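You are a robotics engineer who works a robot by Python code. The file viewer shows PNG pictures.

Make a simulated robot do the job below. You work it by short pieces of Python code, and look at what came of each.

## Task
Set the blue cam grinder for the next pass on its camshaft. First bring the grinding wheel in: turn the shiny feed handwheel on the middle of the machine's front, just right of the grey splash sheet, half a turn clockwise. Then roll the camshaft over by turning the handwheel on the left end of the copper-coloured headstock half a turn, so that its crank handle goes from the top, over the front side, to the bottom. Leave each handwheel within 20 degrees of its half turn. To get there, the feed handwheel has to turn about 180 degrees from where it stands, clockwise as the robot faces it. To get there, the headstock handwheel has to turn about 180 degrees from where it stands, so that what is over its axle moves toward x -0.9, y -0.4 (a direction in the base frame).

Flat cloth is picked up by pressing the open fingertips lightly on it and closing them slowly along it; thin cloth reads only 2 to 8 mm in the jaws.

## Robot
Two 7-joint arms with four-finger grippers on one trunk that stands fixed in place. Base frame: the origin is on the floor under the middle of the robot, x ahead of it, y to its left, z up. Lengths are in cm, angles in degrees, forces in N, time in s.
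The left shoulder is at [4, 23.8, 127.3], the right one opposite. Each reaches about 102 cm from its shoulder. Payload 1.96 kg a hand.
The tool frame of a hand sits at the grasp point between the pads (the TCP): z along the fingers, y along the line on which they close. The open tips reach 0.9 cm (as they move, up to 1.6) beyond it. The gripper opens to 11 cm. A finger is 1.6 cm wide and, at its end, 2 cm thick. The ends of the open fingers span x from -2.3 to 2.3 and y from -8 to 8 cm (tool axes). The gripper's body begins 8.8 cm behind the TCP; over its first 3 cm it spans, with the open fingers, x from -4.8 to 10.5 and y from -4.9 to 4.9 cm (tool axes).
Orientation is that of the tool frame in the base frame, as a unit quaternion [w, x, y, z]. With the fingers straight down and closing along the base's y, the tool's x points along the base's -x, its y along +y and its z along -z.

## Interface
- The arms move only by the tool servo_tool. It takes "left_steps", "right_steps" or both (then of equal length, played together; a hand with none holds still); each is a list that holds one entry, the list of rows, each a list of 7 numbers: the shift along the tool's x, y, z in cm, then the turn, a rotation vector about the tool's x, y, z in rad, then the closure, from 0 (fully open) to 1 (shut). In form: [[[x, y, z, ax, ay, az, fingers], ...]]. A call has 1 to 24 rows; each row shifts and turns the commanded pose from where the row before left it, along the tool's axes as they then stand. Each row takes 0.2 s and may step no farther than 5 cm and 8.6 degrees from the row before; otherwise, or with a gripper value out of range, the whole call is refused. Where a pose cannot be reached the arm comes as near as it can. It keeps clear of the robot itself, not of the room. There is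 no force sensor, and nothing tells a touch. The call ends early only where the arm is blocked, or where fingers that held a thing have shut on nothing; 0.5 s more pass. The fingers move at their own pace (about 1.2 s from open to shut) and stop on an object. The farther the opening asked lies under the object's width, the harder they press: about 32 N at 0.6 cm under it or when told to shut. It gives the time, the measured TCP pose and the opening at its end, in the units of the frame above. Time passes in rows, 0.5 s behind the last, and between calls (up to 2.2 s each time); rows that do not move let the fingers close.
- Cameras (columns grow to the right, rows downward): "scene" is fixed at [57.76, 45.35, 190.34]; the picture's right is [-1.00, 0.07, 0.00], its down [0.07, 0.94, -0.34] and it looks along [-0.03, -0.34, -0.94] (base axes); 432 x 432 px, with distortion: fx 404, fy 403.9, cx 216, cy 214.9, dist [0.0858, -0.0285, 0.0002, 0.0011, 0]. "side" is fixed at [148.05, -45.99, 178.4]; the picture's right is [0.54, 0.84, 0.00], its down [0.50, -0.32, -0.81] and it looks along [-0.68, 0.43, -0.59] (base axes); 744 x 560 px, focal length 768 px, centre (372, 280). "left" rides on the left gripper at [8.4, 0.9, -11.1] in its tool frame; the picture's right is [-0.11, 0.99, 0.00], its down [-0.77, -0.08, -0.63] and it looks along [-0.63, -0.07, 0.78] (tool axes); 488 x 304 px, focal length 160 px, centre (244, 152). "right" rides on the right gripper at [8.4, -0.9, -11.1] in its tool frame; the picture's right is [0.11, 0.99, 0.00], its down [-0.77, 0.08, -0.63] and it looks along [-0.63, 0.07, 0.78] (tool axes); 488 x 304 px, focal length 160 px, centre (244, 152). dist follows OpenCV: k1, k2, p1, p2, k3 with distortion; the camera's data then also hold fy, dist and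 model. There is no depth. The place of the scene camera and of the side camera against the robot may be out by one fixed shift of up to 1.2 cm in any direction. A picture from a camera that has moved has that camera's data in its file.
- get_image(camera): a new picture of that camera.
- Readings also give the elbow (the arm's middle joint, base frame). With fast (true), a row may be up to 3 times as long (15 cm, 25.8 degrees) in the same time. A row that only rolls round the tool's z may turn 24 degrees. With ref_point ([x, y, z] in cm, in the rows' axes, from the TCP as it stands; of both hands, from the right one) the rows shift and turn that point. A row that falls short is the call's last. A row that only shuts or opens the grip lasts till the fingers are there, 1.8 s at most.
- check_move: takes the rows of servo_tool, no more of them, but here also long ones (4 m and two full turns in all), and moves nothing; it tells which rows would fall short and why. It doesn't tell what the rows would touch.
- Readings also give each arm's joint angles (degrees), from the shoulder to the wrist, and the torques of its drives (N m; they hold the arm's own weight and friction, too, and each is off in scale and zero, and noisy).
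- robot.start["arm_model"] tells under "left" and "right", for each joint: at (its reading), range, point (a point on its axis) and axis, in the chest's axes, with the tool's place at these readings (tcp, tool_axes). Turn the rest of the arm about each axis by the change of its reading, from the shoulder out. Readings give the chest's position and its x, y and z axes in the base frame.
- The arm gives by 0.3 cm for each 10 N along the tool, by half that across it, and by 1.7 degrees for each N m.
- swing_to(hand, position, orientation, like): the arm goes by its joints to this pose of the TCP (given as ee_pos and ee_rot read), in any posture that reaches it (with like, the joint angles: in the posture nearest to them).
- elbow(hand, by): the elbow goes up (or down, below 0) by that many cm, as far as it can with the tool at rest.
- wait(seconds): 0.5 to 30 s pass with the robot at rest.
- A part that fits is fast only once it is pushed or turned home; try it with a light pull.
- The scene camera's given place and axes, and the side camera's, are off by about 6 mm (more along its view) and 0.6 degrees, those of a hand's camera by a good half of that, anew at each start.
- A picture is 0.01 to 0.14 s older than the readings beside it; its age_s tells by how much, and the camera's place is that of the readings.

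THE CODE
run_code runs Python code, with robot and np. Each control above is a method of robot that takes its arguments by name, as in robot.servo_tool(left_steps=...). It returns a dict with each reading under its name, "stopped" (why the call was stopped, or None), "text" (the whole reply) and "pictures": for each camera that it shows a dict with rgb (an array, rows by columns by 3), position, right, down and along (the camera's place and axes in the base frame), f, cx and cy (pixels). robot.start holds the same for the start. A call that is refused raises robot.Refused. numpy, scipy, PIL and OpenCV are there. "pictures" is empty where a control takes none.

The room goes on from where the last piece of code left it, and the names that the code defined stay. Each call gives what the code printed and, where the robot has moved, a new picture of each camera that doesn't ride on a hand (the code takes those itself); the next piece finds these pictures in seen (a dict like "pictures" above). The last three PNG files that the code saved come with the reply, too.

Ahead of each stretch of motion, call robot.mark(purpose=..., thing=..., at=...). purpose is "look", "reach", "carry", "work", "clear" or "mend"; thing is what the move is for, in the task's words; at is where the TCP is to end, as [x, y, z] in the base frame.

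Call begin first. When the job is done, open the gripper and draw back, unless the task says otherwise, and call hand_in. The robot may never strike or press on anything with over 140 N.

Request:
begin()

```text
The code runs in /workdir/runs/start0.
time_s: 0.0
left_ee_pos: [38.09, 23.31, 126.19]
left_ee_rot: [0.0, -0.091, 0.996, 0.0]
left_finger_gap: 11.0
left_joint angles: [104.2, 48.8, -66.5, 129.6, -113.5, 140.0, -135.4]
left_joint torques: [20.72, -1.67, 8.61, -4.98, 0.15, 0.07, 0.06]
left_elbow: [33.95, 55.1, 136.37]
right_ee_pos: [35.1, -10.08, 128.01]
right_ee_rot: [0.0, -0.091, 0.996, 0.0]
right_finger_gap: 10.98
right_joint angles: [107.5, 28.6, -66.2, 128.1, -105.0, 131.2, -131.3]
right_joint torques: [22.85, -2.66, 7.19, -5.39, 0.31, -0.48, 0.03]
right_elbow: [41.98, -42.34, 140.59]
chest position: [0.06, 0.06, 127.31]
chest axes: [[1.0, 0.0, 0.0], [0.0, 1.0, 0.0], [0.0, 0.0, 1.0]]
at 0 s; pictures: scene, side
```

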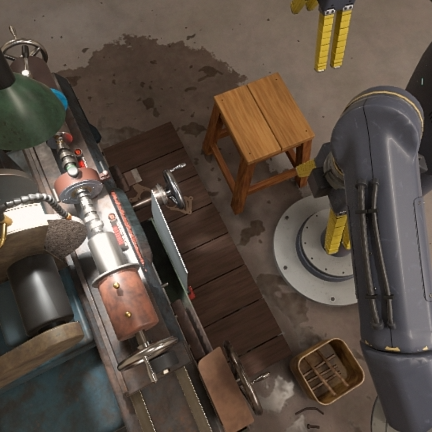

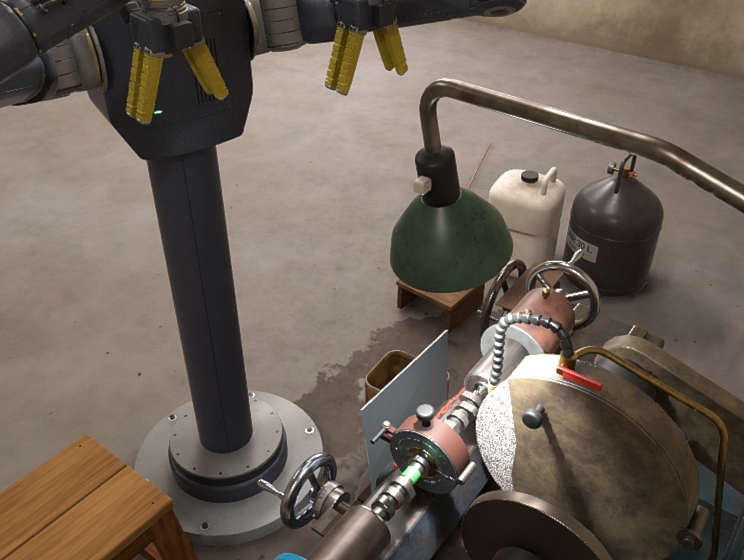

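```python
from PIL import Image
import cv2, json
print(robot.start.keys())
print(robot.start["text"])
print(robot.start["arm_model"])
P=robot.start["pictures"]
for k,v in P.items():
    print(k,{a:b for a,b in v.items() if a!='rgb'})
def save(rgb,name,box=None,s=3):
    im=Image.fromarray(np.asarray(rgb).astype(np.uint8))
    if box: im=im.crop(box)
    im=im.resize((int(im.width*s),int(im.height*s)),Image.BICUBIC); im.save(name)
save(P['scene']['rgb'],'a.png',s=3)
L0=robot.get_image(camera='left'); R0=robot.get_image(camera='right')
print(L0['text'])
save(L0['pictures']['left']['rgb'],'b.png',s=2.5)
save(R0['pictures']['right']['rgb'],'c.png',s=2.5)
```

```text
dict_keys(['stopped', 'text', 'time_s', 'left_ee_pos', 'left_ee_rot', 'left_finger_gap', 'left_joint angles', 'left_joint torques', 'left_elbow', 'right_ee_pos', 'right_ee_rot', 'right_finger_gap', 'right_joint angles', 'right_joint torques', 'right_elbow', 'chest position', 'chest axes', 'pictures', 'arm_model'])
time_s: 0.0
left_ee_pos: [38.09, 23.31, 126.19]
left_ee_rot: [0.0, -0.091, 0.996, 0.0]
left_finger_gap: 11.0
left_joint angles: [104.2, 48.8, -66.5, 129.6, -113.5, 140.0, -135.4]
left_joint torques: [20.72, -1.67, 8.61, -4.98, 0.15, 0.07, 0.06]
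left_elbow: [33.95, 55.1, 136.37]
right_ee_pos: [35.1, -10.08, 128.01]
right_ee_rot: [0.0, -0.091, 0.996, 0.0]
right_finger_gap: 10.98
right_joint angles: [107.5, 28.6, -66.2, 128.1, -105.0, 131.2, -131.3]
right_joint torques: [22.85, -2.66, 7.19, -5.39, 0.31, -0.48, 0.03]
right_elbow: [41.98, -42.34, 140.59]
chest position: [0.06, 0.06, 127.31]
chest axes: [[1.0, 0.0, 0.0], [0.0, 1.0, 0.0], [0.0, 0.0, 1.0]]
{'left': {'at': [104.21, 48.78, -66.54, 129.62, -113.55, 140.0, -135.41], 'range': [[-66.0, 170.0], [-23.0, 147.0], [-147.0, 147.0], [2.0, 144.0], [-164.0, 164.0], [-164.0, 164.0], [-172.0, 172.0]], 'point': [[4.0, 16.11, 0.0], [4.0, 23.83, 0.0], [12.48, 33.82, 2.15], [34.16, 55.12, 8.99], [37.35, 45.37, 14.14], [38.11, 23.29, 21.72], [38.11, 23.29, 16.22]], 'axis': [[0.0, -1.0, 0.0], [-0.2454, 0.0, 0.9694], [-0.6388, -0.7522, -0.1617], [0.5154, -0.2623, -0.8158], [-0.0327, 0.9453, -0.3246], [0.4852, 0.7175, 0.4998], [0.0001, 0.0004, 1.0]], 'slides': [False, False, False, False, False, False, False], 'tcp': [38.11, 23.28, -1.06], 'tool_axes': [[-0.9832, -0.1825, 0.0002], [-0.1825, 0.9832, -0.0004], [-0.0001, -0.0004, -1.0]]}, 'right': {'at': [107.45, 28.59, -66.22, 128.06, -104.97, 131.18, -131.32], 'range': [[-66.0, 170.0], [-23.0, 147.0], [-147.0, 147.0], [2.0, 144.0], [-164.0, 164.0], [-164.0, 164.0], [-172.0, 172.0]], 'point': [[4.0, -16.11, 0.0], [4.0, -23.83, 0.0], [15.12, -30.18, 3.5], [42.05, -42.35, 13.36], [41.73, -31.76, 17.78], [35.13, -10.09, 23.48], [35.12, -10.09, 17.98]], 'axis': [[0.0, -1.0, 0.0], [0.2999, 0.0, -0.954], [0.8377, -0.4785, 0.2634], [-0.4585, -0.354, 0.8151], [-0.2827, 0.9277, 0.2439], [-0.7437, 0.4439, -0.4999], [-0.0002, 0.0003, -1.0]], 'slides': [False, False, False, False, False, False, False], 'tcp': [35.12, -10.09, 0.69], 'tool_axes':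 [[-0.9833, -0.182, 0.0001], [-0.182, 0.9833, 0.0003], [-0.0002, 0.0003, -1.0]]}}
scene {'position': array([ 57.76,  45.35, 190.34]), 'right': array([-0.9972,  0.075 ,  0.    ]), 'down': array([ 0.0705,  0.9382, -0.3387]), 'along': array([-0.0254, -0.3378, -0.9409]), 'f': 404.0, 'cx': 216.0, 'cy': 214.9, 'fy': 403.9, 'dist': array([ 0.0858, -0.0285,  0.0002,  0.0011,  0.    ]), 'model': 'radial', 'age_s': 0.092}
right {'position': array([ 26.92, -12.4 , 138.88]), 'right': array([-0.2859,  0.9582,  0.0013]), 'down': array([0.7441, 0.2211, 0.6304]), 'along': array([ 0.6038,  0.1813, -0.7762]), 'f': 159.9, 'cx': 244.0, 'cy': 152.0, 'age_s': 0.017}
left {'position': array([ 29.76,  22.65, 137.39]), 'right': array([-7.790e-02,  9.969e-01, -8.000e-04]), 'down': array([0.7746, 0.061 , 0.6294]), 'along': array([ 0.6276,  0.0485, -0.777 ]), 'f': 159.9, 'cx': 244.0, 'cy': 152.0, 'age_s': 0.032}
side {'position': array([148.05, -45.99, 178.4 ]), 'right': array([0.5356, 0.8445, 0.    ]), 'down': array([ 0.4998, -0.317 , -0.8061]), 'along': array([-0.6807,  0.4317, -0.5918]), 'f': 767.8, 'cx': 372.0, 'cy': 280.0, 'age_s': 0.043}
taken
at 0 s; pictures: a.png, b.png, c.png
```

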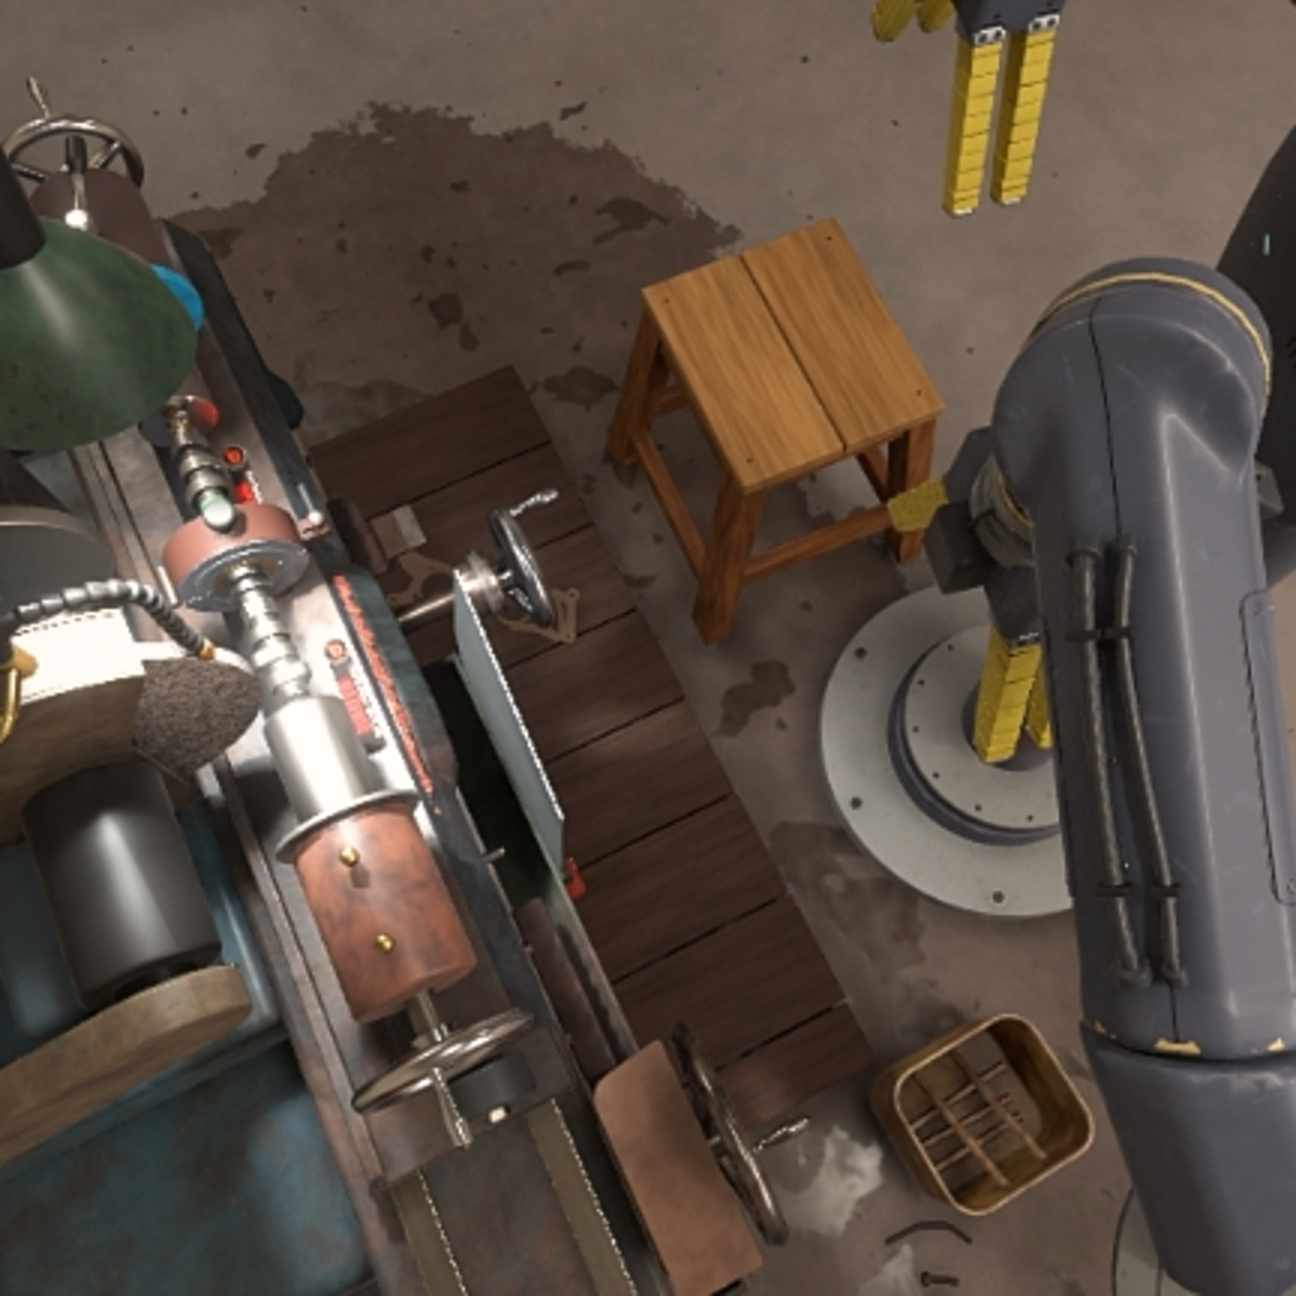

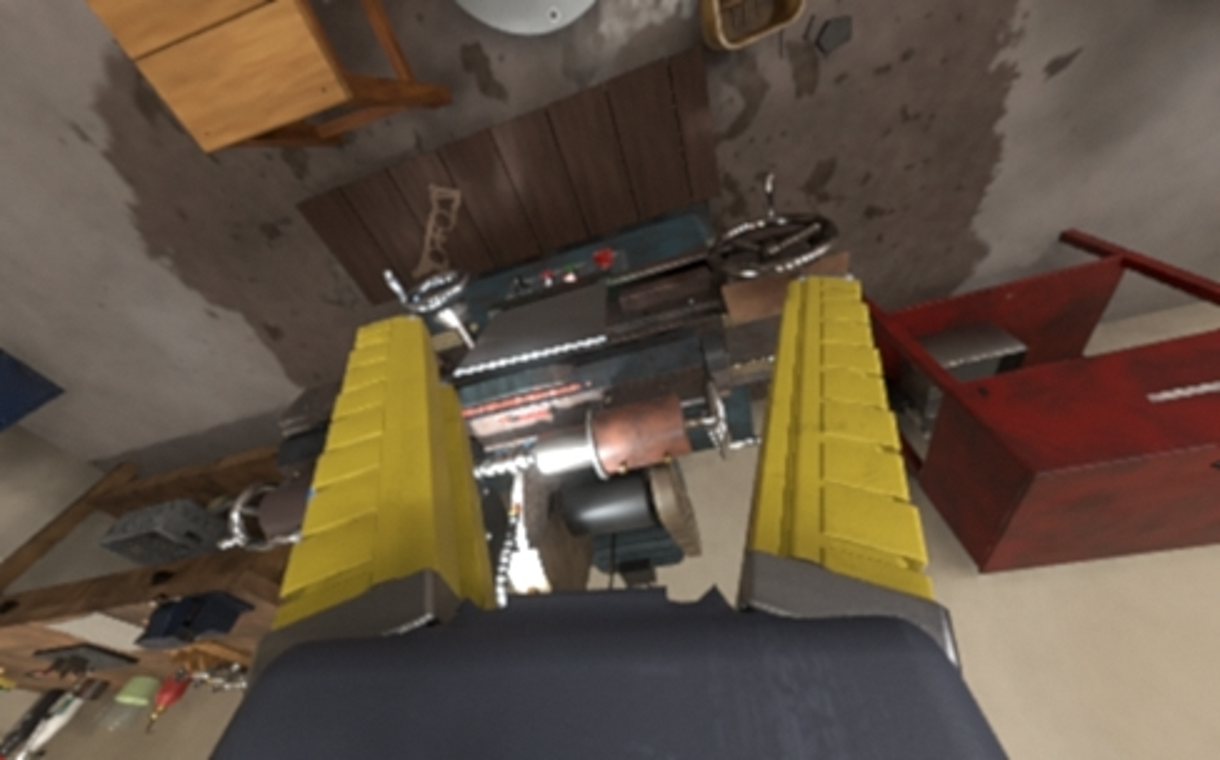

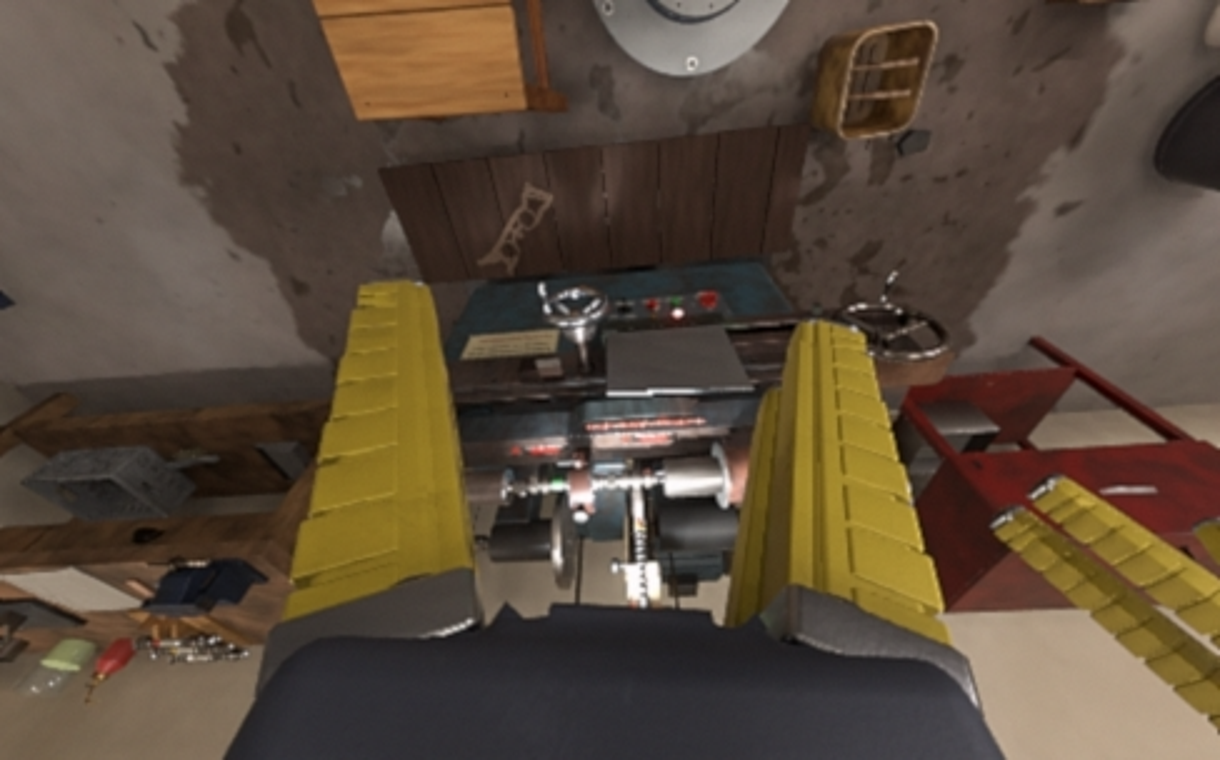

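```python
def crop(rgb,box,s,name=None,grid=10):
    im=Image.fromarray(np.asarray(rgb).astype(np.uint8)).crop(box)
    im=np.array(im.resize((int(im.width*s),int(im.height*s)),Image.BICUBIC))
    for u in range(box[0],box[2]):
        if u%grid==0:
            x=int((u-box[0]+.5)*s); cv2.line(im,(x,0),(x,8),(255,255,0),1); cv2.putText(im,str(u),(x-12,20),0,.4,(255,255,0),1)
            for v in range(box[1],box[3]):
                if v%grid==0: cv2.circle(im,(x,int((v-box[1]+.5)*s)),1,(0,255,255),-1)
    for v in range(box[1],box[3]):
        if v%grid==0:
            y=int((v-box[1]+.5)*s); cv2.line(im,(0,y),(8,y),(255,255,0),1); cv2.putText(im,str(v),(10,y+4),0,.4,(255,255,0),1)
    if name: Image.fromarray(im).save(name)
    return im
def pair(ims,name):
    h=max(i.shape[0] for i in ims)
    Image.fromarray(np.hstack([np.pad(i,((0,h-i.shape[0]),(0,4),(0,0))) for i in ims])).save(name)
pair([crop(P['scene']['rgb'],(125,150,200,225),10),crop(P['side']['rgb'],(250,440,360,540),7.5)],'a.png')
pair([crop(P['scene']['rgb'],(108,315,188,395),10),crop(P['side']['rgb'],(510,240,615,340),7.5)],'b.png')
pair([crop(P['right']['rgb'],(205,100,260,160),12),crop(P['left']['rgb'],(145,95,200,150),12)],'c.png')
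```

```text
at 0 s; pictures: a.png, b.png, c.png
```

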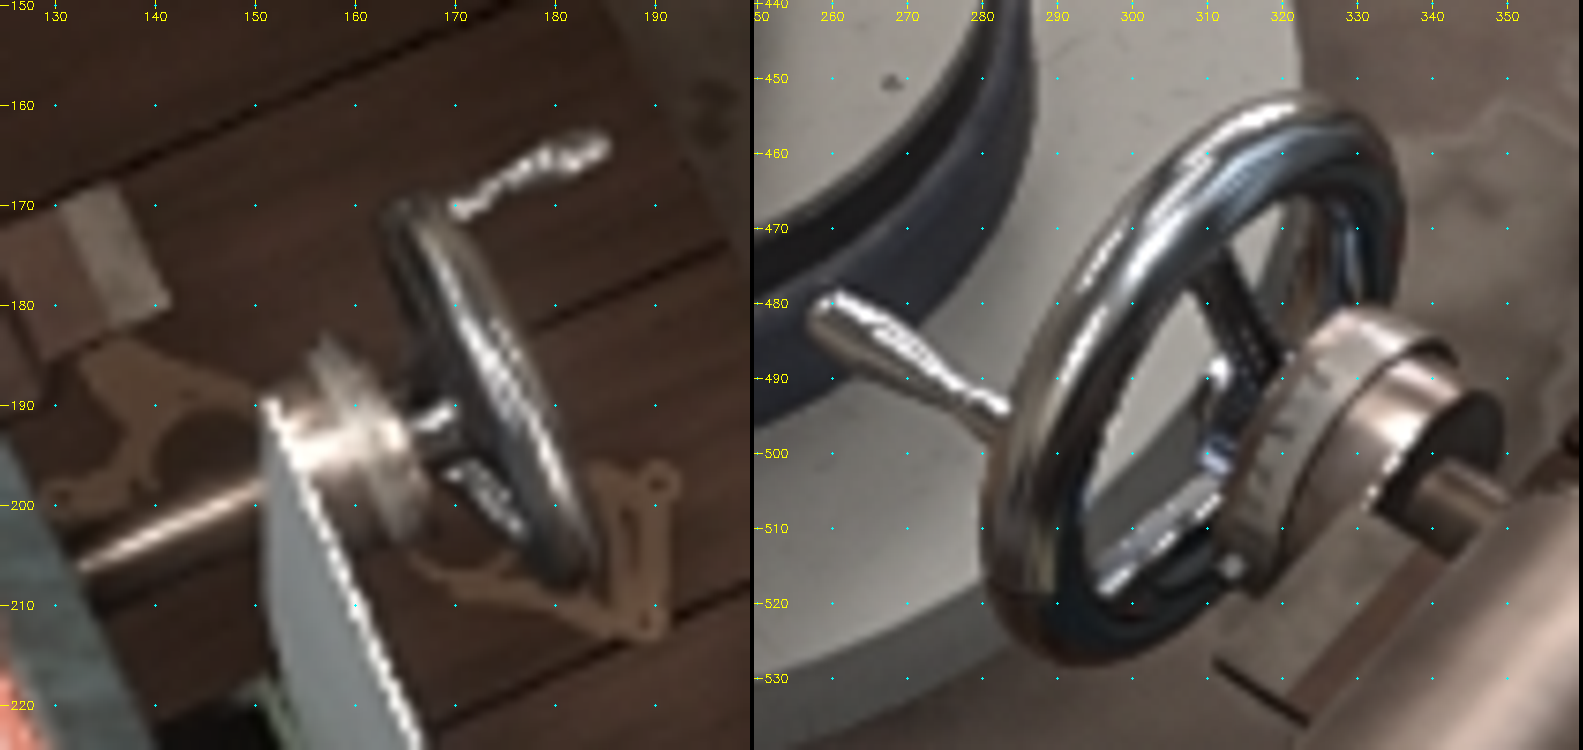

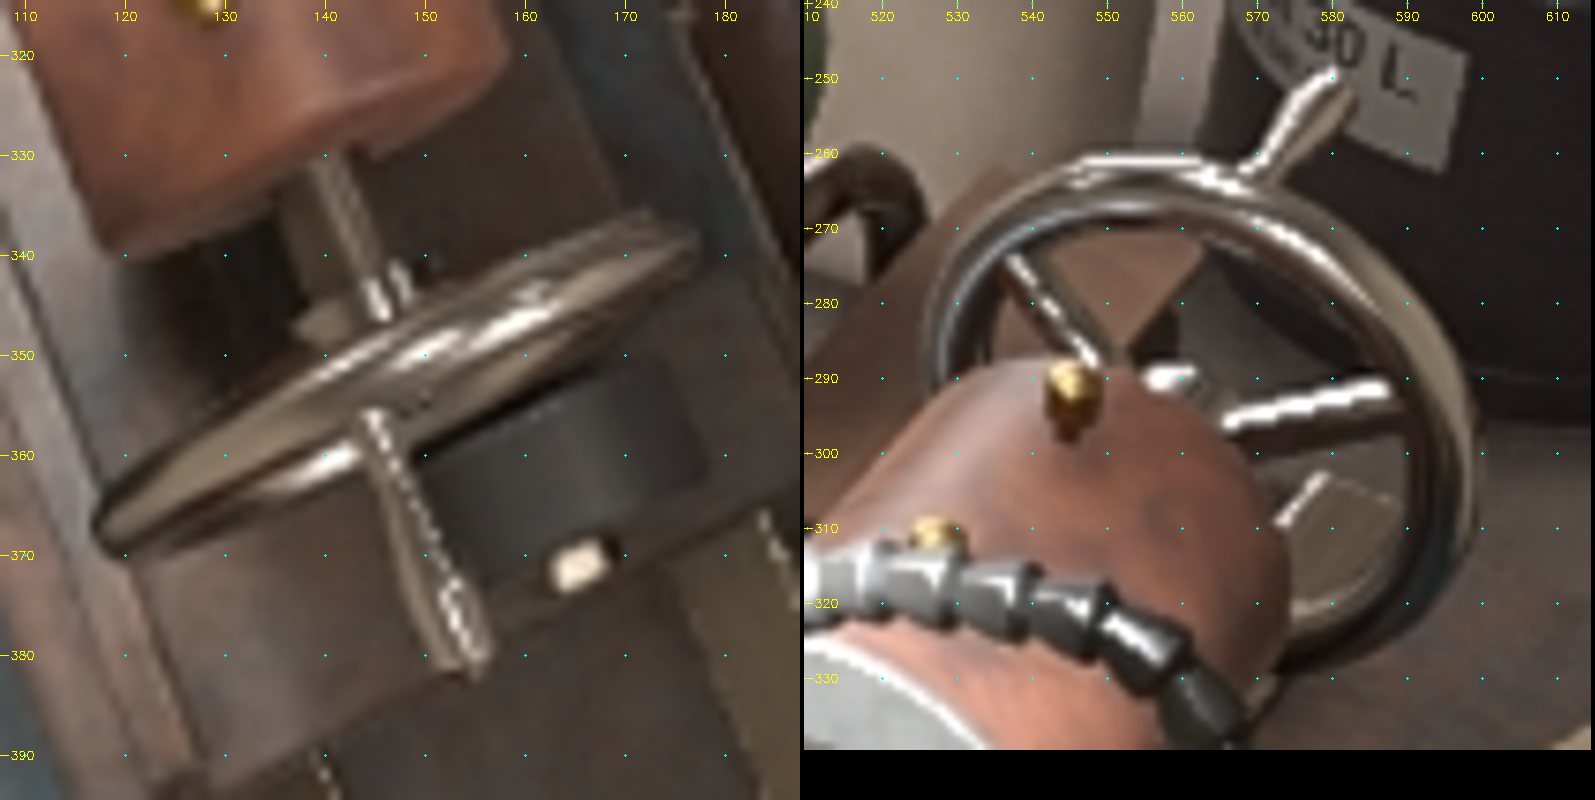

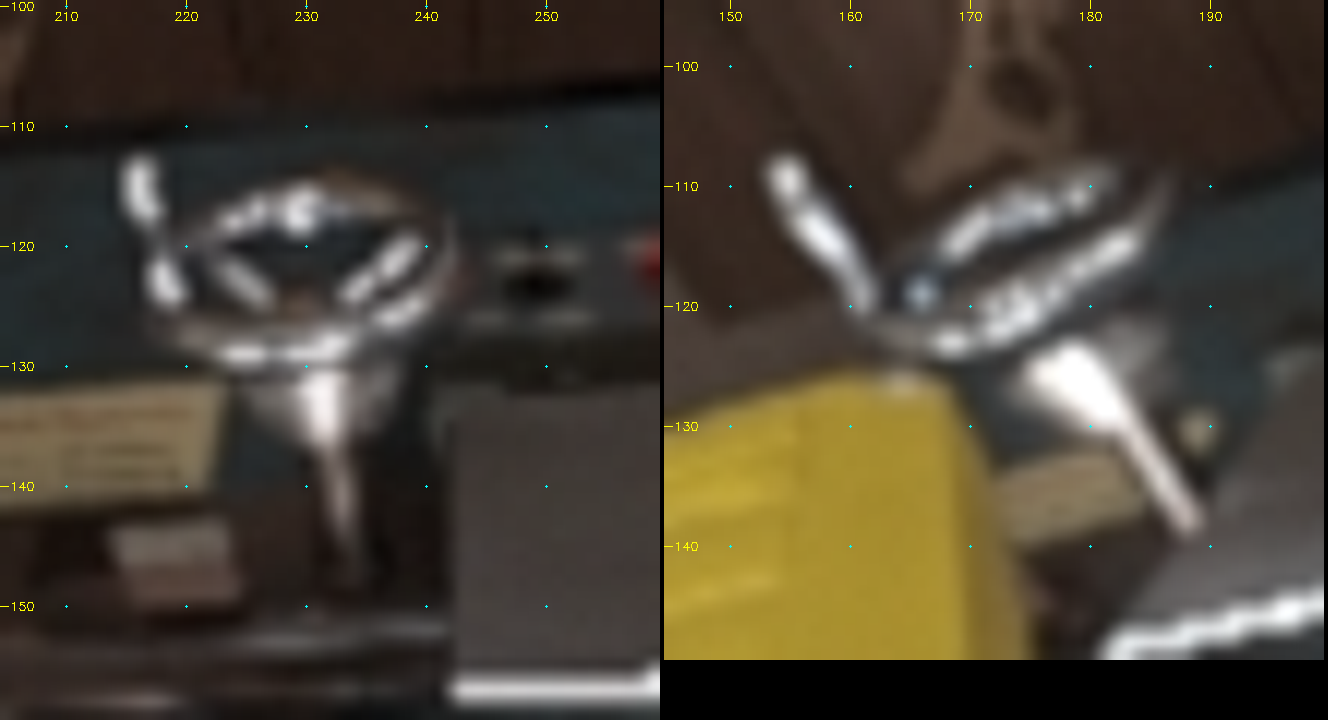

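```python
from scipy.spatial.transform import Rotation as Rot, Slerp
from scipy.optimize import least_squares
np.set_printoptions(precision=2,suppress=True,linewidth=150)
def camR(c): return np.array([c['right'],c['down'],c['along']])
def Kof(c): return np.array([[c['f'],0,c['cx']-.5],[0,c.get('fy',c['f']),c['cy']-.5],[0,0,1]])
def proj(c,X):
    X=np.atleast_2d(np.array(X,float)); Y=(X-c['position'])@camR(c).T
    d=np.array(c.get('dist',np.zeros(5)),float)
    return cv2.projectPoints(Y,np.zeros(3),np.zeros(3),Kof(c),d)[0].reshape(-1,2)
def ray(c,uv):
    d=np.array(c.get('dist',np.zeros(5)),float)
    n=cv2.undistortPoints(np.array([[uv]],float),Kof(c),d).ravel()
    r=np.array([n[0],n[1],1])@camR(c); return r/np.linalg.norm(r)
def tri(obs):
    A=np.zeros((3,3));b=np.zeros(3)
    for c,uv in obs:
        r=ray(c,uv);M=np.eye(3)-np.outer(r,r);A+=M;b+=M@c['position']
    X=np.linalg.solve(A,b)
    return X,[ (proj(c,X)[0]-uv).round(1) for c,uv in obs]
S,D,Lc,Rc=P['scene'],P['side'],P['left'],P['right']
print('feed tip',tri([(S,(185,164)),(D,(258,481))]))
print('feed tip4',tri([(S,(185,164)),(D,(258,481)),(Rc,(216,113)),(Lc,(154,108))]))
print('feed root',tri([(S,(166.5,172)),(D,(286,498))]))
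print('feed ctr',tri([(S,(173.5,189)),(D,(308,490))]))
print('feed ctr4',tri([(S,(173.5,189)),(D,(308,490)),(Rc,(229.7,122)),(Lc,(174,116))]))
print('head tip',tri([(S,(154,381)),(D,(581,250))]))
print('head root',tri([(S,(144,354)),(D,(568,266))]))
print('head ctr',tri([(S,(147,353)),(D,(562.5,295))]))
print('oil',tri([(S,(128,314)),(D,(545.5,291.5))]))
print('sheet R',tri([(S,(151.5,189.5)),(D,(361,408))]))
print('sheet L',tri([(S,(187,272)),(D,(447,330))]))
print('knob',tri([(S,(73,171)),(D,(425,411))]))
pair([crop(P['left']['rgb'],(255,125,320,195),12)],'c.png')
save(D['rgb'],'a.png',s=2)
```

```text
feed tip (array([ 63.33, -15.99,  70.33]), [array([-0.3,  0.4]), array([-0.8, -0.3])])
feed tip4 (array([ 62.85, -15.59,  69.46]), [array([1.4, 2.6]), array([0.5, 0.1]), array([-1.1,  0.7]), array([-1.1,  0.1])])
feed root (array([ 69.43, -13.52,  70.53]), [array([-0.1,  0.1]), array([-0.3, -0.1])])
feed ctr (array([67.71, -8.57, 67.51]), [array([-0.3,  0.3]), array([-0.8, -0.2])])
feed ctr4 (array([67.28, -8.2 , 66.84]), [array([1.3, 2.1]), array([ 0. , -0.3]), array([-1.2,  1. ]), array([-0.4, -0.3])])
head tip (array([ 70.64,  48.11, 100.06]), [array([-0.3,  0.4]), array([-0.6, -0. ])])
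head root (array([72.73, 42.85, 99.75]), [array([-0.6,  0.6]), array([-0.9, -0.1])])
head ctr (array([73.05, 42.5 , 93.62]), [array([-0.4,  0.4]), array([-0.7, -0.1])])
oil (array([76.12, 34.42, 99.67]), [array([-0.5,  0.5]), array([-0.8, -0.1])])
sheet R (array([72.19, -0.11, 87.37]), [array([-0.4,  0.5]), array([-1. , -0.3])])
sheet L (array([63.67, 23.69, 87.21]), [array([-0.7,  0.8]), array([-1.4, -0.3])])
knob (array([ 88.96,  -0.08, 101.33]), [array([-0.7,  0.7]), array([-1.8, -0.4])])
at 0 s; pictures: c.png, a.png
```

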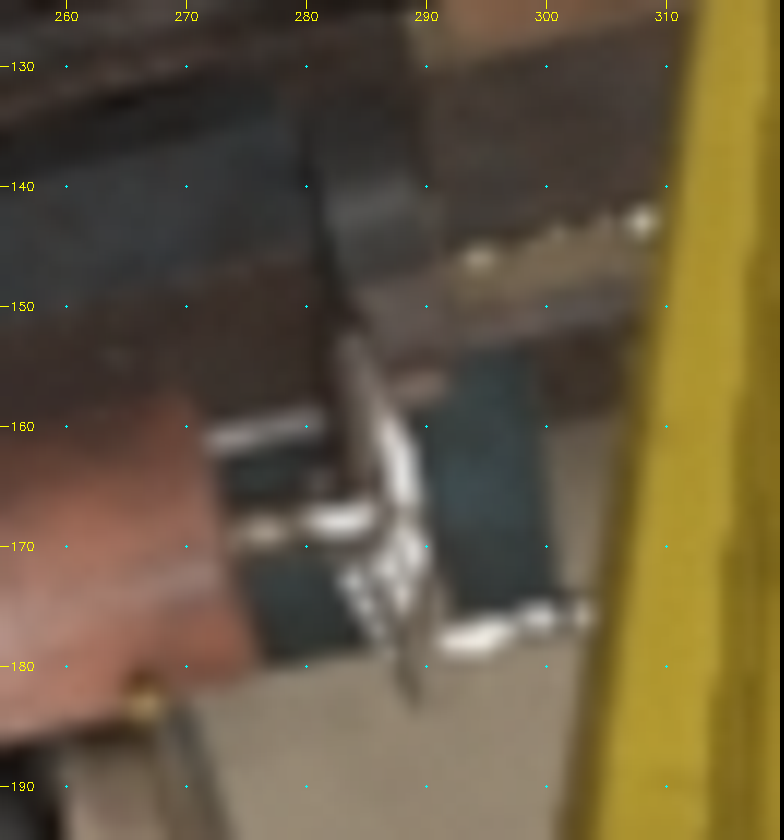

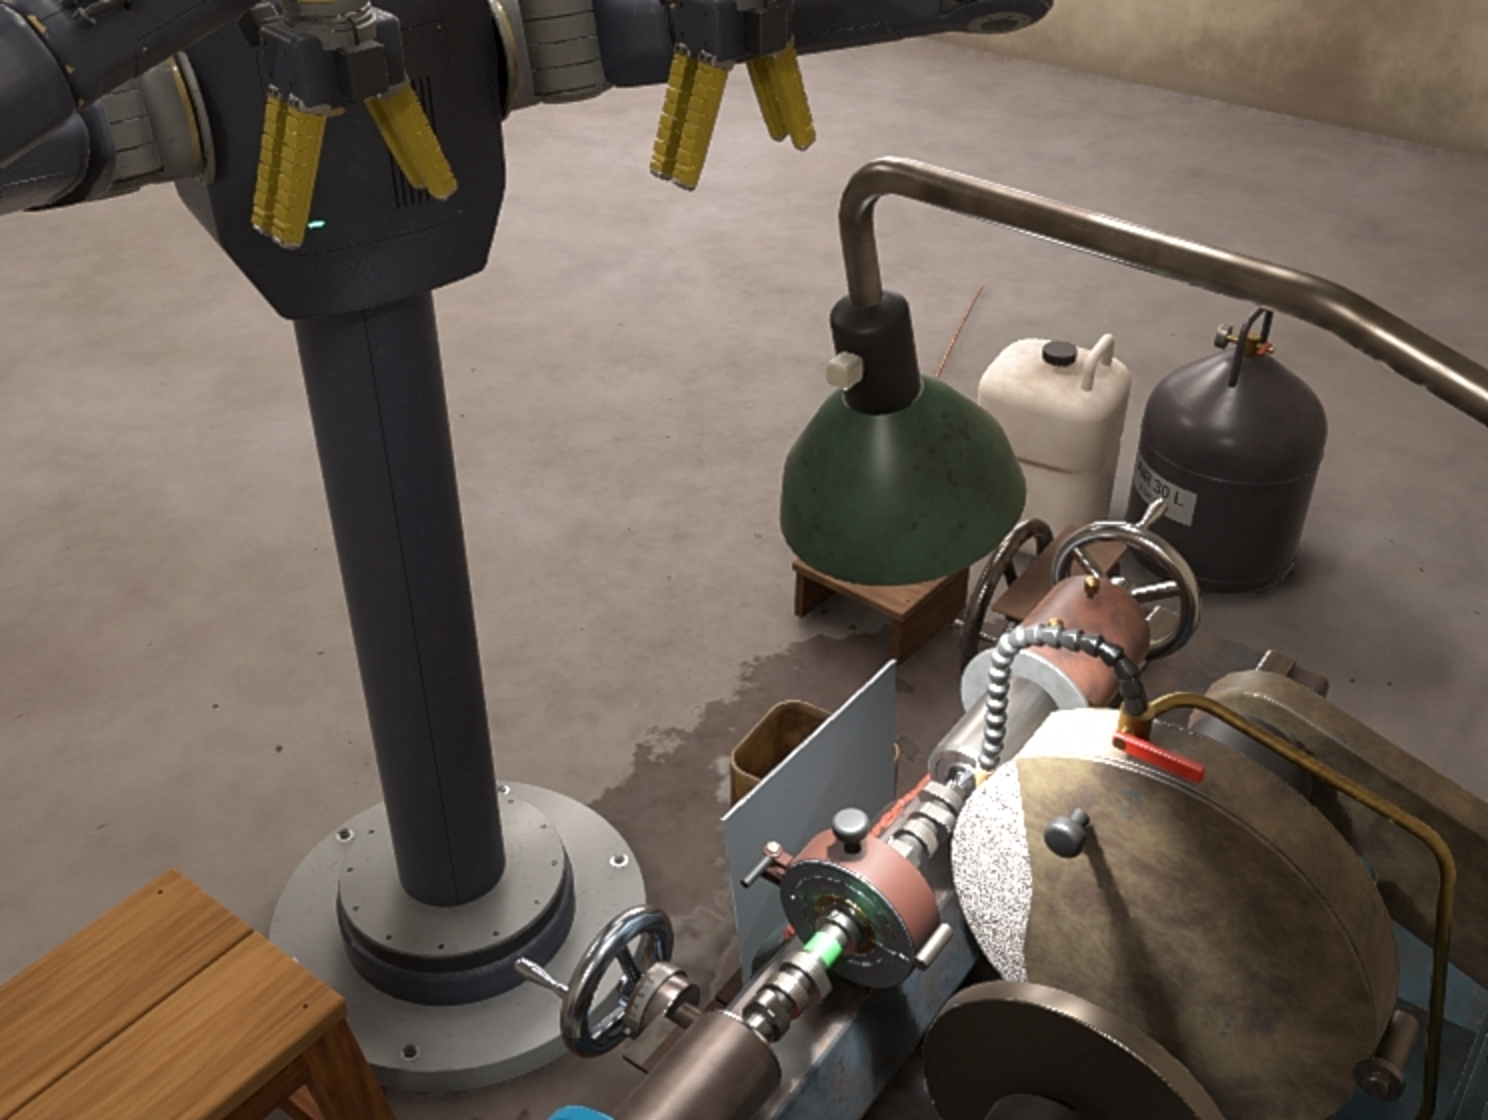

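```python
def onz(c,uv,z):
    r=ray(c,uv); return c['position']+r*(z-c['position'][2])/r[2]
def yawof(p,q):
    d=q-p; return np.degrees(np.arctan2(-d[0],d[1]))
print(yawof(onz(S,(75/3,450/3),82),onz(S,(375/3,1175/3),82)), yawof(onz(S,(338/3,578/3),82),onz(S,(436/3,808/3),82)), yawof(onz(S,(178/3,415/3),93.6),onz(S,(428/3,1020/3),93.6)))
print(yawof(onz(D,(361,408),87.3),onz(D,(447,330),87.3)), yawof(onz(D,(381,510),93.6),onz(D,(562.5,295),93.6)))
print(yawof(onz(Rc,(242.5,157),87),onz(Rc,(301,155),87)), yawof(onz(Lc,(182,149.5),87),onz(Lc,(242,135),87)))
print('head tip3',tri([(S,(154,381)),(D,(581,250)),(Lc,(303.5,176))]))
def axes(yaw):
    t=np.radians(yaw); return np.array([np.cos(t),np.sin(t),0]),np.array([-np.sin(t),np.cos(t),0]),np.array([0,0,1.])
A,Lf,U=axes(21)
def circ(C,e1,e2,r,n=72):
    t=np.linspace(0,2*np.pi,n); return C+r*(np.outer(np.cos(t),e1)+np.outer(np.sin(t),e2))
def over(c,box,s,sets):
    im=crop(c['rgb'],box,s,grid=10 if s>=5 else 20)
    for X,col in sets:
        for u,v in proj(c,X):
            cv2.circle(im,(int((u-box[0]+.5)*s),int((v-box[1]+.5)*s)),2,col,-1)
    return im
Cf=np.array([67.71,-8.57,67.51]); Ch=np.array([73.05,42.5,93.62])
sf=[(circ(Cf,U,Lf,6),(255,0,0))]; sh=[(circ(Ch,U,A,6.8),(255,0,0))]
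pair([over(S,(125,150,200,225),10,sf),over(D,(250,440,360,540),7.5,sf)],'a.png')
pair([over(S,(108,315,188,395),10,sh),over(D,(510,240,615,340),7.5,sh)],'b.png')
def q2R(q): return Rot.from_quat([q[1],q[2],q[3],q[0]])
def R2q(R):
    q=R.as_quat(); return [q[3],q[0],q[1],q[2]]
def frame(z,x):
    z=z/np.linalg.norm(z); x=x-z*(x@z); x/=np.linalg.norm(x); return Rot.from_matrix(np.array([x,np.cross(z,x),z]).T)
def rows_from(p,R,poses):
    rows=[]
    for p2,R2,g in poses:
        rows.append([*map(float,R.inv().apply(p2-p)),*map(float,(R.inv()*R2).as_rotvec()),float(g)]); p,R=p2,R2
    return rows
st=robot.start
def pose(h,r=None):
    r=r or st; return np.array(r[h+'_ee_pos'],float),q2R(r[h+'_ee_rot'])
al=np.radians(55); Rf=frame(A*np.cos(al)-U*np.sin(al),-A)
def hf(th,C=Cf,r=6,d=5): t=np.radians(th); return C-A*d+r*(U*np.cos(t)-Lf*np.sin(t))
ps=[(hf(60)-Rf.apply([0,0,9]),Rf,.5)]+[(hf(t),Rf,.5) for t in range(60,241,20)]
print(robot.check_move(right_steps=[rows_from(*pose('right'),ps)])['text'])
```

```text
23.380749093733662 21.228258091828394 21.815048757373496
19.299570773851585 22.094781699998528
19.142830697059324 20.484910347997058
head tip3 (array([70.55, 47.85, 99.37]), [array([ 0.5, -1.2]), array([-2.6,  3.3]), array([2.3, 1.6])])
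right hand would fall short: row 1, 2, 3, 4, 5, 6, 7, 8, 9, 10, 11 (row 1: joint 5 at its end (1 is at the shoulder); short by 6.6 cm and 4.0 degrees; another posture of the arm reaches the last pose)
at 0 s; pictures: scene, side, a.png, b.png
```

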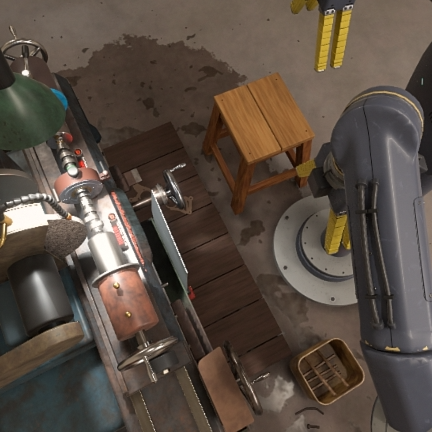

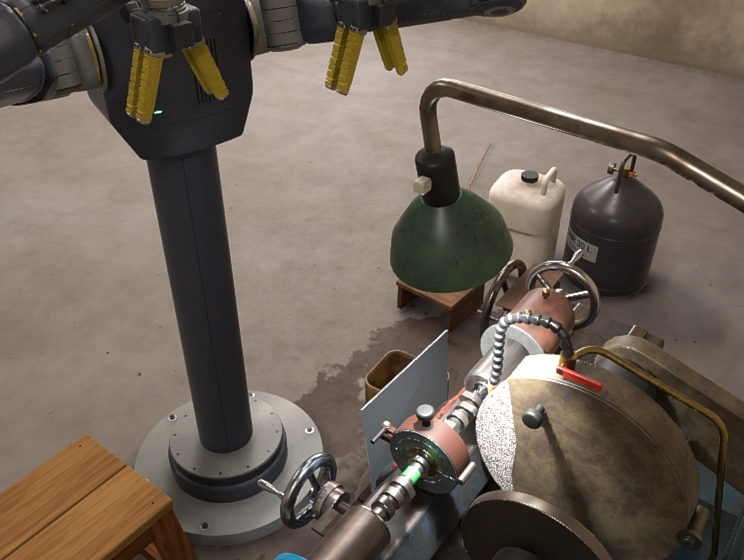

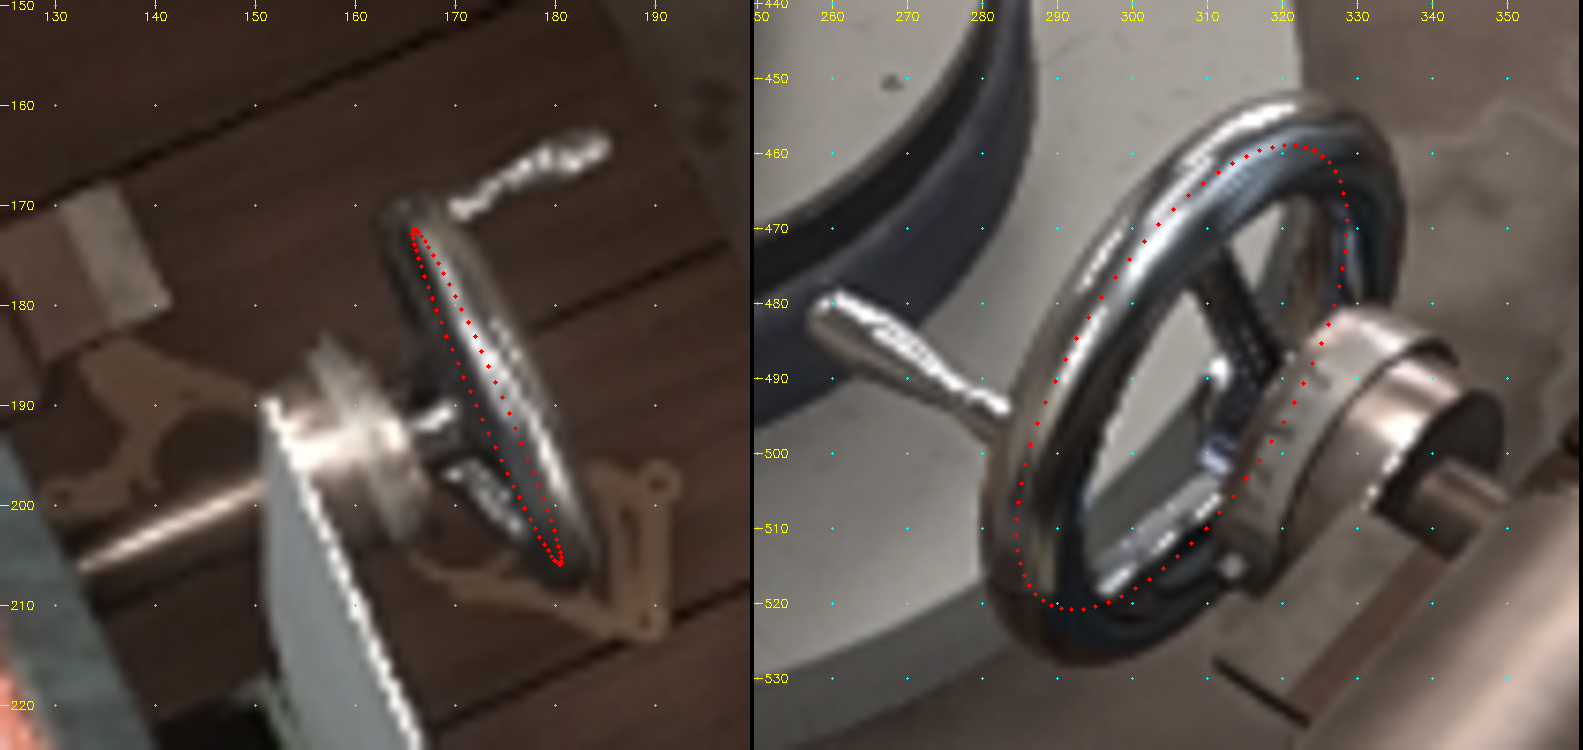

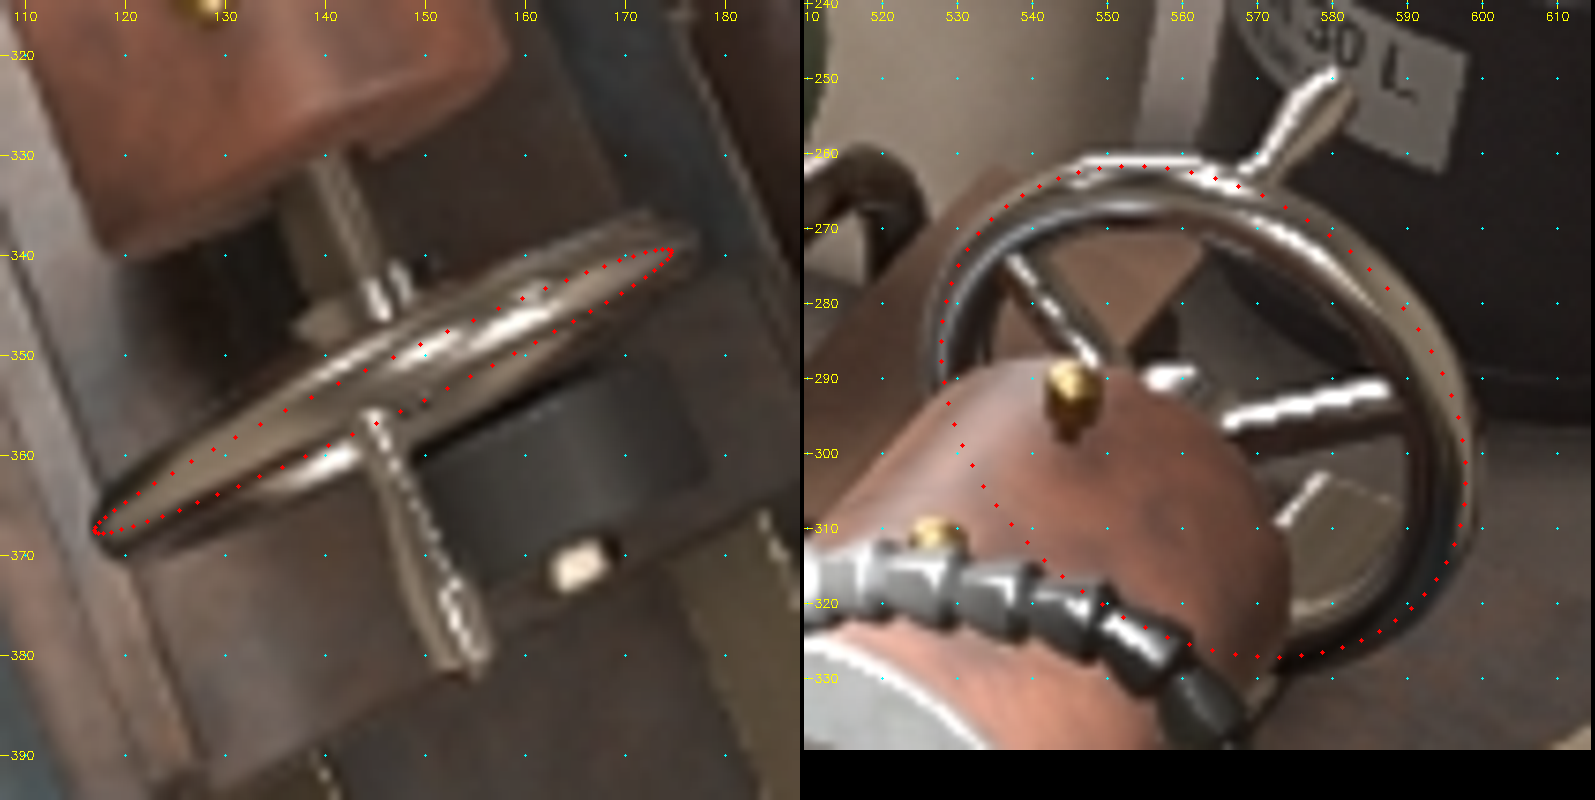

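```python
AM=robot.start['arm_model']; CH=np.array([0,0,127.3])
def fk(h,q,pts=False):
    m=AM[h]; R=np.eye(3); t=np.zeros(3); Ps=[]; Ax=[]
    for i in range(7):
        a=np.array(m['axis'][i]); a=a/np.linalg.norm(a); p=np.array(m['point'][i])
        Ps.append(R@p+t+CH); Ax.append(R@a)
        Ri=cv2.Rodrigues(a*np.radians(q[i]-m['at'][i]))[0]
        t=t+R@(p-Ri@p); R=R@Ri
    p=R@np.array(m['tcp'])+t+CH; T=R@np.array(m['tool_axes']).T
    return (p,T,np.array(Ps),np.array(Ax)) if pts else (p,T)
def ik(h,p,R,q0,w=0.003,mid=0.0):
    rg=np.array(AM[h]['range']); Rm=R.as_matrix(); q0=np.clip(q0,rg[:,0]+1.1,rg[:,1]-1.1)
    def f(q):
        pp,T=fk(h,q); 
        return np.r_[pp-p,30*Rot.from_matrix(T@Rm.T).as_rotvec(),w*(q-q0),mid*((q-rg.mean(1))/(np.ptp(rg,axis=1)/2))**4]
    s=least_squares(f,q0,bounds=(rg[:,0]+1,rg[:,1]-1),max_nfev=60)
    return s.x,np.linalg.norm(s.fun[:6])
def sols(h,p,R,n=25):
    rg=np.array(AM[h]['range']); out=[]; rs=np.random.RandomState(0)
    for i in range(n):
        q,e=ik(h,p,R,rs.uniform(rg[:,0],rg[:,1]),w=0,mid=.1)
        if e<.1 and not any(np.abs(q-o).max()<12 for o in out): out.append(q)
    return out
for q in sols('right',hf(60)-Rf.apply([0,0,9]),Rf): print(q,fk('right',q,1)[2][3])
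q=np.array(st['right_joint angles']); p0,R0_=pose('right'); p1=hf(60)-Rf.apply([0,0,9]); sl=Slerp([0,1],Rot.concatenate([R0_,Rf]))
for t in np.linspace(0,1,13):
    q,e=ik('right',p0+(p1-p0)*t,sl(t),q); print(q,round(e,2),fk('right',q,1)[2][3])
for a_ in (60,65,70,75,80,90):
    al=np.radians(a_); R_=frame(A*np.cos(al)-U*np.sin(al),-A)
    ps=[(hf(60)-R_.apply([0,0,9]),R_,.5)]+[(hf(t),R_,.5) for t in range(60,241,20)]
    print(a_,robot.check_move(right_steps=[rows_from(*pose('right'),ps)])['text'])
```

```text
[  66.88   40.54 -107.24  105.11   40.01  -56.78   88.82] [ 36.43 -50.2  112.4 ]
[ 11.11  -8.78   5.91 105.11 154.56 101.18 121.77] [ 15.66 -17.4   84.97]
[ 18.99  24.79 -32.52 105.11  47.58 -86.46  41.49] [ 19.95 -40.77  89.51]
[  10.8    -3.45    0.36  105.12   39.66 -100.     10.6 ] [ 15.52 -21.18  84.53]
[ 32.35  36.56 -56.49 105.11  47.69 -75.6   57.73] [ 25.44 -47.97  96.86]
[ 107.47   28.56  -66.19  128.06 -104.96  131.21 -131.25] 0.0 [ 42.05 -42.33 140.68]
[ 103.89   30.79  -69.4   131.15 -110.68  127.59 -131.84] 0.0 [ 42.16 -43.83 137.93]
[ 100.25   33.01  -73.03  133.49 -117.    123.8  -132.56] 0.0 [ 42.04 -45.29 135.16]
[  96.51   35.16  -76.92  135.   -123.79  119.79 -133.38] 0.0 [ 41.7  -46.68 132.36]
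[  92.59   37.19  -80.84  135.59 -130.86  115.52 -134.27] 0.0 [ 41.16 -47.98 129.51]
[  88.43   39.06  -84.5   135.19 -137.93  110.88 -135.19] 0.0 [ 40.43 -49.16 126.62]
[  84.02   40.7   -87.64  133.77 -144.7   105.78 -136.07] 0.0 [ 39.53 -50.18 123.72]
[  79.37   42.04  -90.04  131.34 -150.86  100.09 -136.81] 0.0 [ 38.48 -51.01 120.83]
[  74.57   43.02  -91.64  127.92 -156.23   93.75 -137.3 ] 0.0 [ 37.34 -51.61 118.01]
[  69.73   43.56  -92.48  123.57 -160.76   86.75 -137.43] 0.0 [ 36.17 -51.93 115.27]
[  70.73   43.11 -100.32  118.31 -163.     75.08 -131.16] 0.0 [ 36.4  -51.7  115.35]
[  76.52   40.3  -113.84  111.36 -163.     60.21 -119.62] 0.75 [ 38.41 -50.15 117.69]
[  64.73   41.3  -102.02  103.36 -163.     55.83 -129.73] 1.63 [ 35.7  -50.61 111.58]
60 right hand would fall short: row 10, 11 (row 10: joint 5 at its end (1 is at the shoulder); short by 2.1 cm and 0.0 degrees; another posture of the arm reaches the last pose)
65 every row is in reach
70 every row is in reach
75 every row is in reach
80 every row is in reach
90 every row is in reach
at 0 s; pictures: scene, side
```

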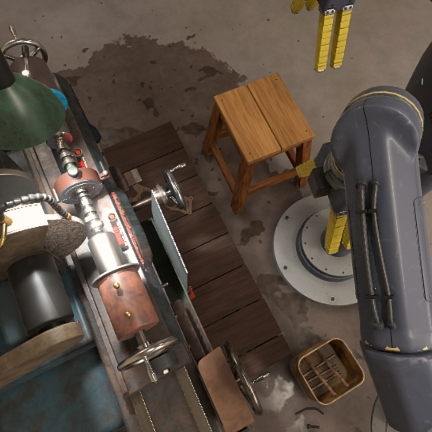

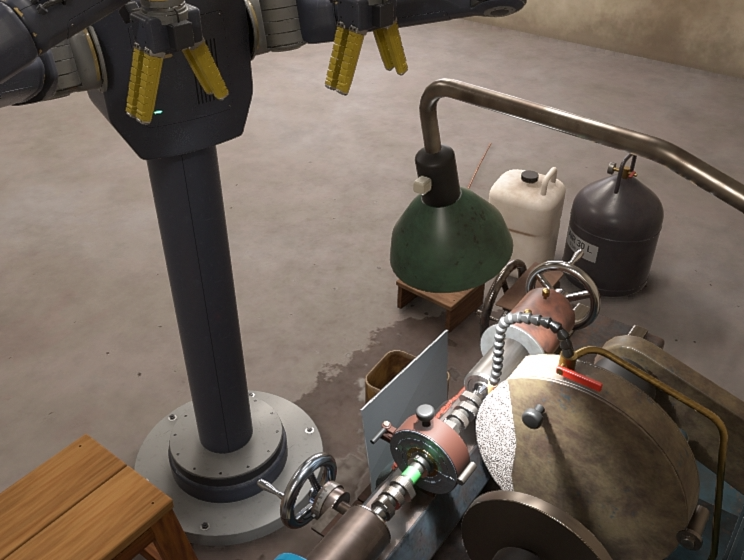

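```python
cmd={h:[*pose(h),0.0] for h in ('left','right')}
def plan(h,way,vmax=4.5,wmax=7.5,nmin=3,ease=True):
    p,R,g=cmd[h]; W=[(p,R,g)]+list(way)
    cost=[max(np.linalg.norm(b[0]-a[0])/vmax,np.degrees((a[1].inv()*b[1]).magnitude())/wmax,1e-3) for a,b in zip(W,W[1:])]
    s=np.r_[0,np.cumsum(cost)]; T=s[-1]
    n=max(nmin,int(np.ceil(T+(2 if ease else 0))))
    v=np.ones(n)
    if ease:
        for i in range(n): v[i]=min(1,(i+1)/3,(n-i)/3)
    u=np.clip(np.cumsum(v)/v.sum()*T,0,T)
    sl=Slerp(s,Rot.concatenate([w[1] for w in W])); PP=np.array([w[0] for w in W]); G=[w[2] for w in W]
    return [(np.array([np.interp(x,s,PP[:,k]) for k in range(3)]),sl(x),float(np.interp(x,s,G))) for x in u]
def run(**kw):
    global st
    n=len(next(iter(kw.values())))
    for i in range(0,n,24):
        args={h+'_steps':[rows_from(cmd[h][0],cmd[h][1],ps[i:i+24])] for h,ps in kw.items()}
        st=robot.servo_tool(**args)
        for h,ps in kw.items():
            cmd[h]=list(ps[i:i+24][-1]); p,R=pose(h)
            print(h,'t',st['time_s'],'pos',p,'err',p-cmd[h][0],'rot err',np.degrees((R*cmd[h][1].inv()).as_rotvec()),'gap',st[h+'_finger_gap'],'\n  q',st[h+'_joint angles'],'tau',st[h+'_joint torques'],'stopped',st['stopped'])
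        if st['stopped']: print(st['text']); return False
    return True
def img(c): return robot.get_image(camera=c)['pictures'][c]
al=np.radians(70); Rf=frame(A*np.cos(al)-U*np.sin(al),-A)
Cf=np.array([67.3,-8.2,66.9])
pre=hf(60,Cf)-Rf.apply([0,0,6.5])
ps=plan('right',[(pre,Rf,.5)]); print(len(ps))
chk=robot.check_move(right_steps=[rows_from(*cmd['right'][:2],ps)])['text']; print(chk)
if 'every row' in chk:
    robot.mark(purpose='reach',thing='feed handwheel crank handle',at=hf(60,Cf).tolist())
    run(right=ps)
    R1,S1,D1=img('right'),img('scene'),img('side')
    sf=[(circ(Cf,U,Lf,6),(255,0,0)),(np.array([hf(60,Cf,6,d) for d in (0,5,6.5)]),(0,255,0))]
    pair([over(R1,(120,40,370,260),4.5,sf)],'a.png')
    pair([over(S1,(125,120,225,225),7,sf),over(D1,(220,400,360,540),5.5,sf)],'b.png')
```

```text
16
every row is in reach
right t 4.0 pos [ 62.41 -15.59  76.06] err [-0.01  0.05  0.05] rot err [ 0.13 -0.01  0.2 ] gap 5.5 
  q [64.9, 33.9, -98.2, 92.7, -147.4, 65.7, -147.0] tau [29.33, 1.75, 8.81, 2.81, -0.05, -0.72, 0.04] stopped None
at 4 s; pictures: scene, side, a.png, b.png
```

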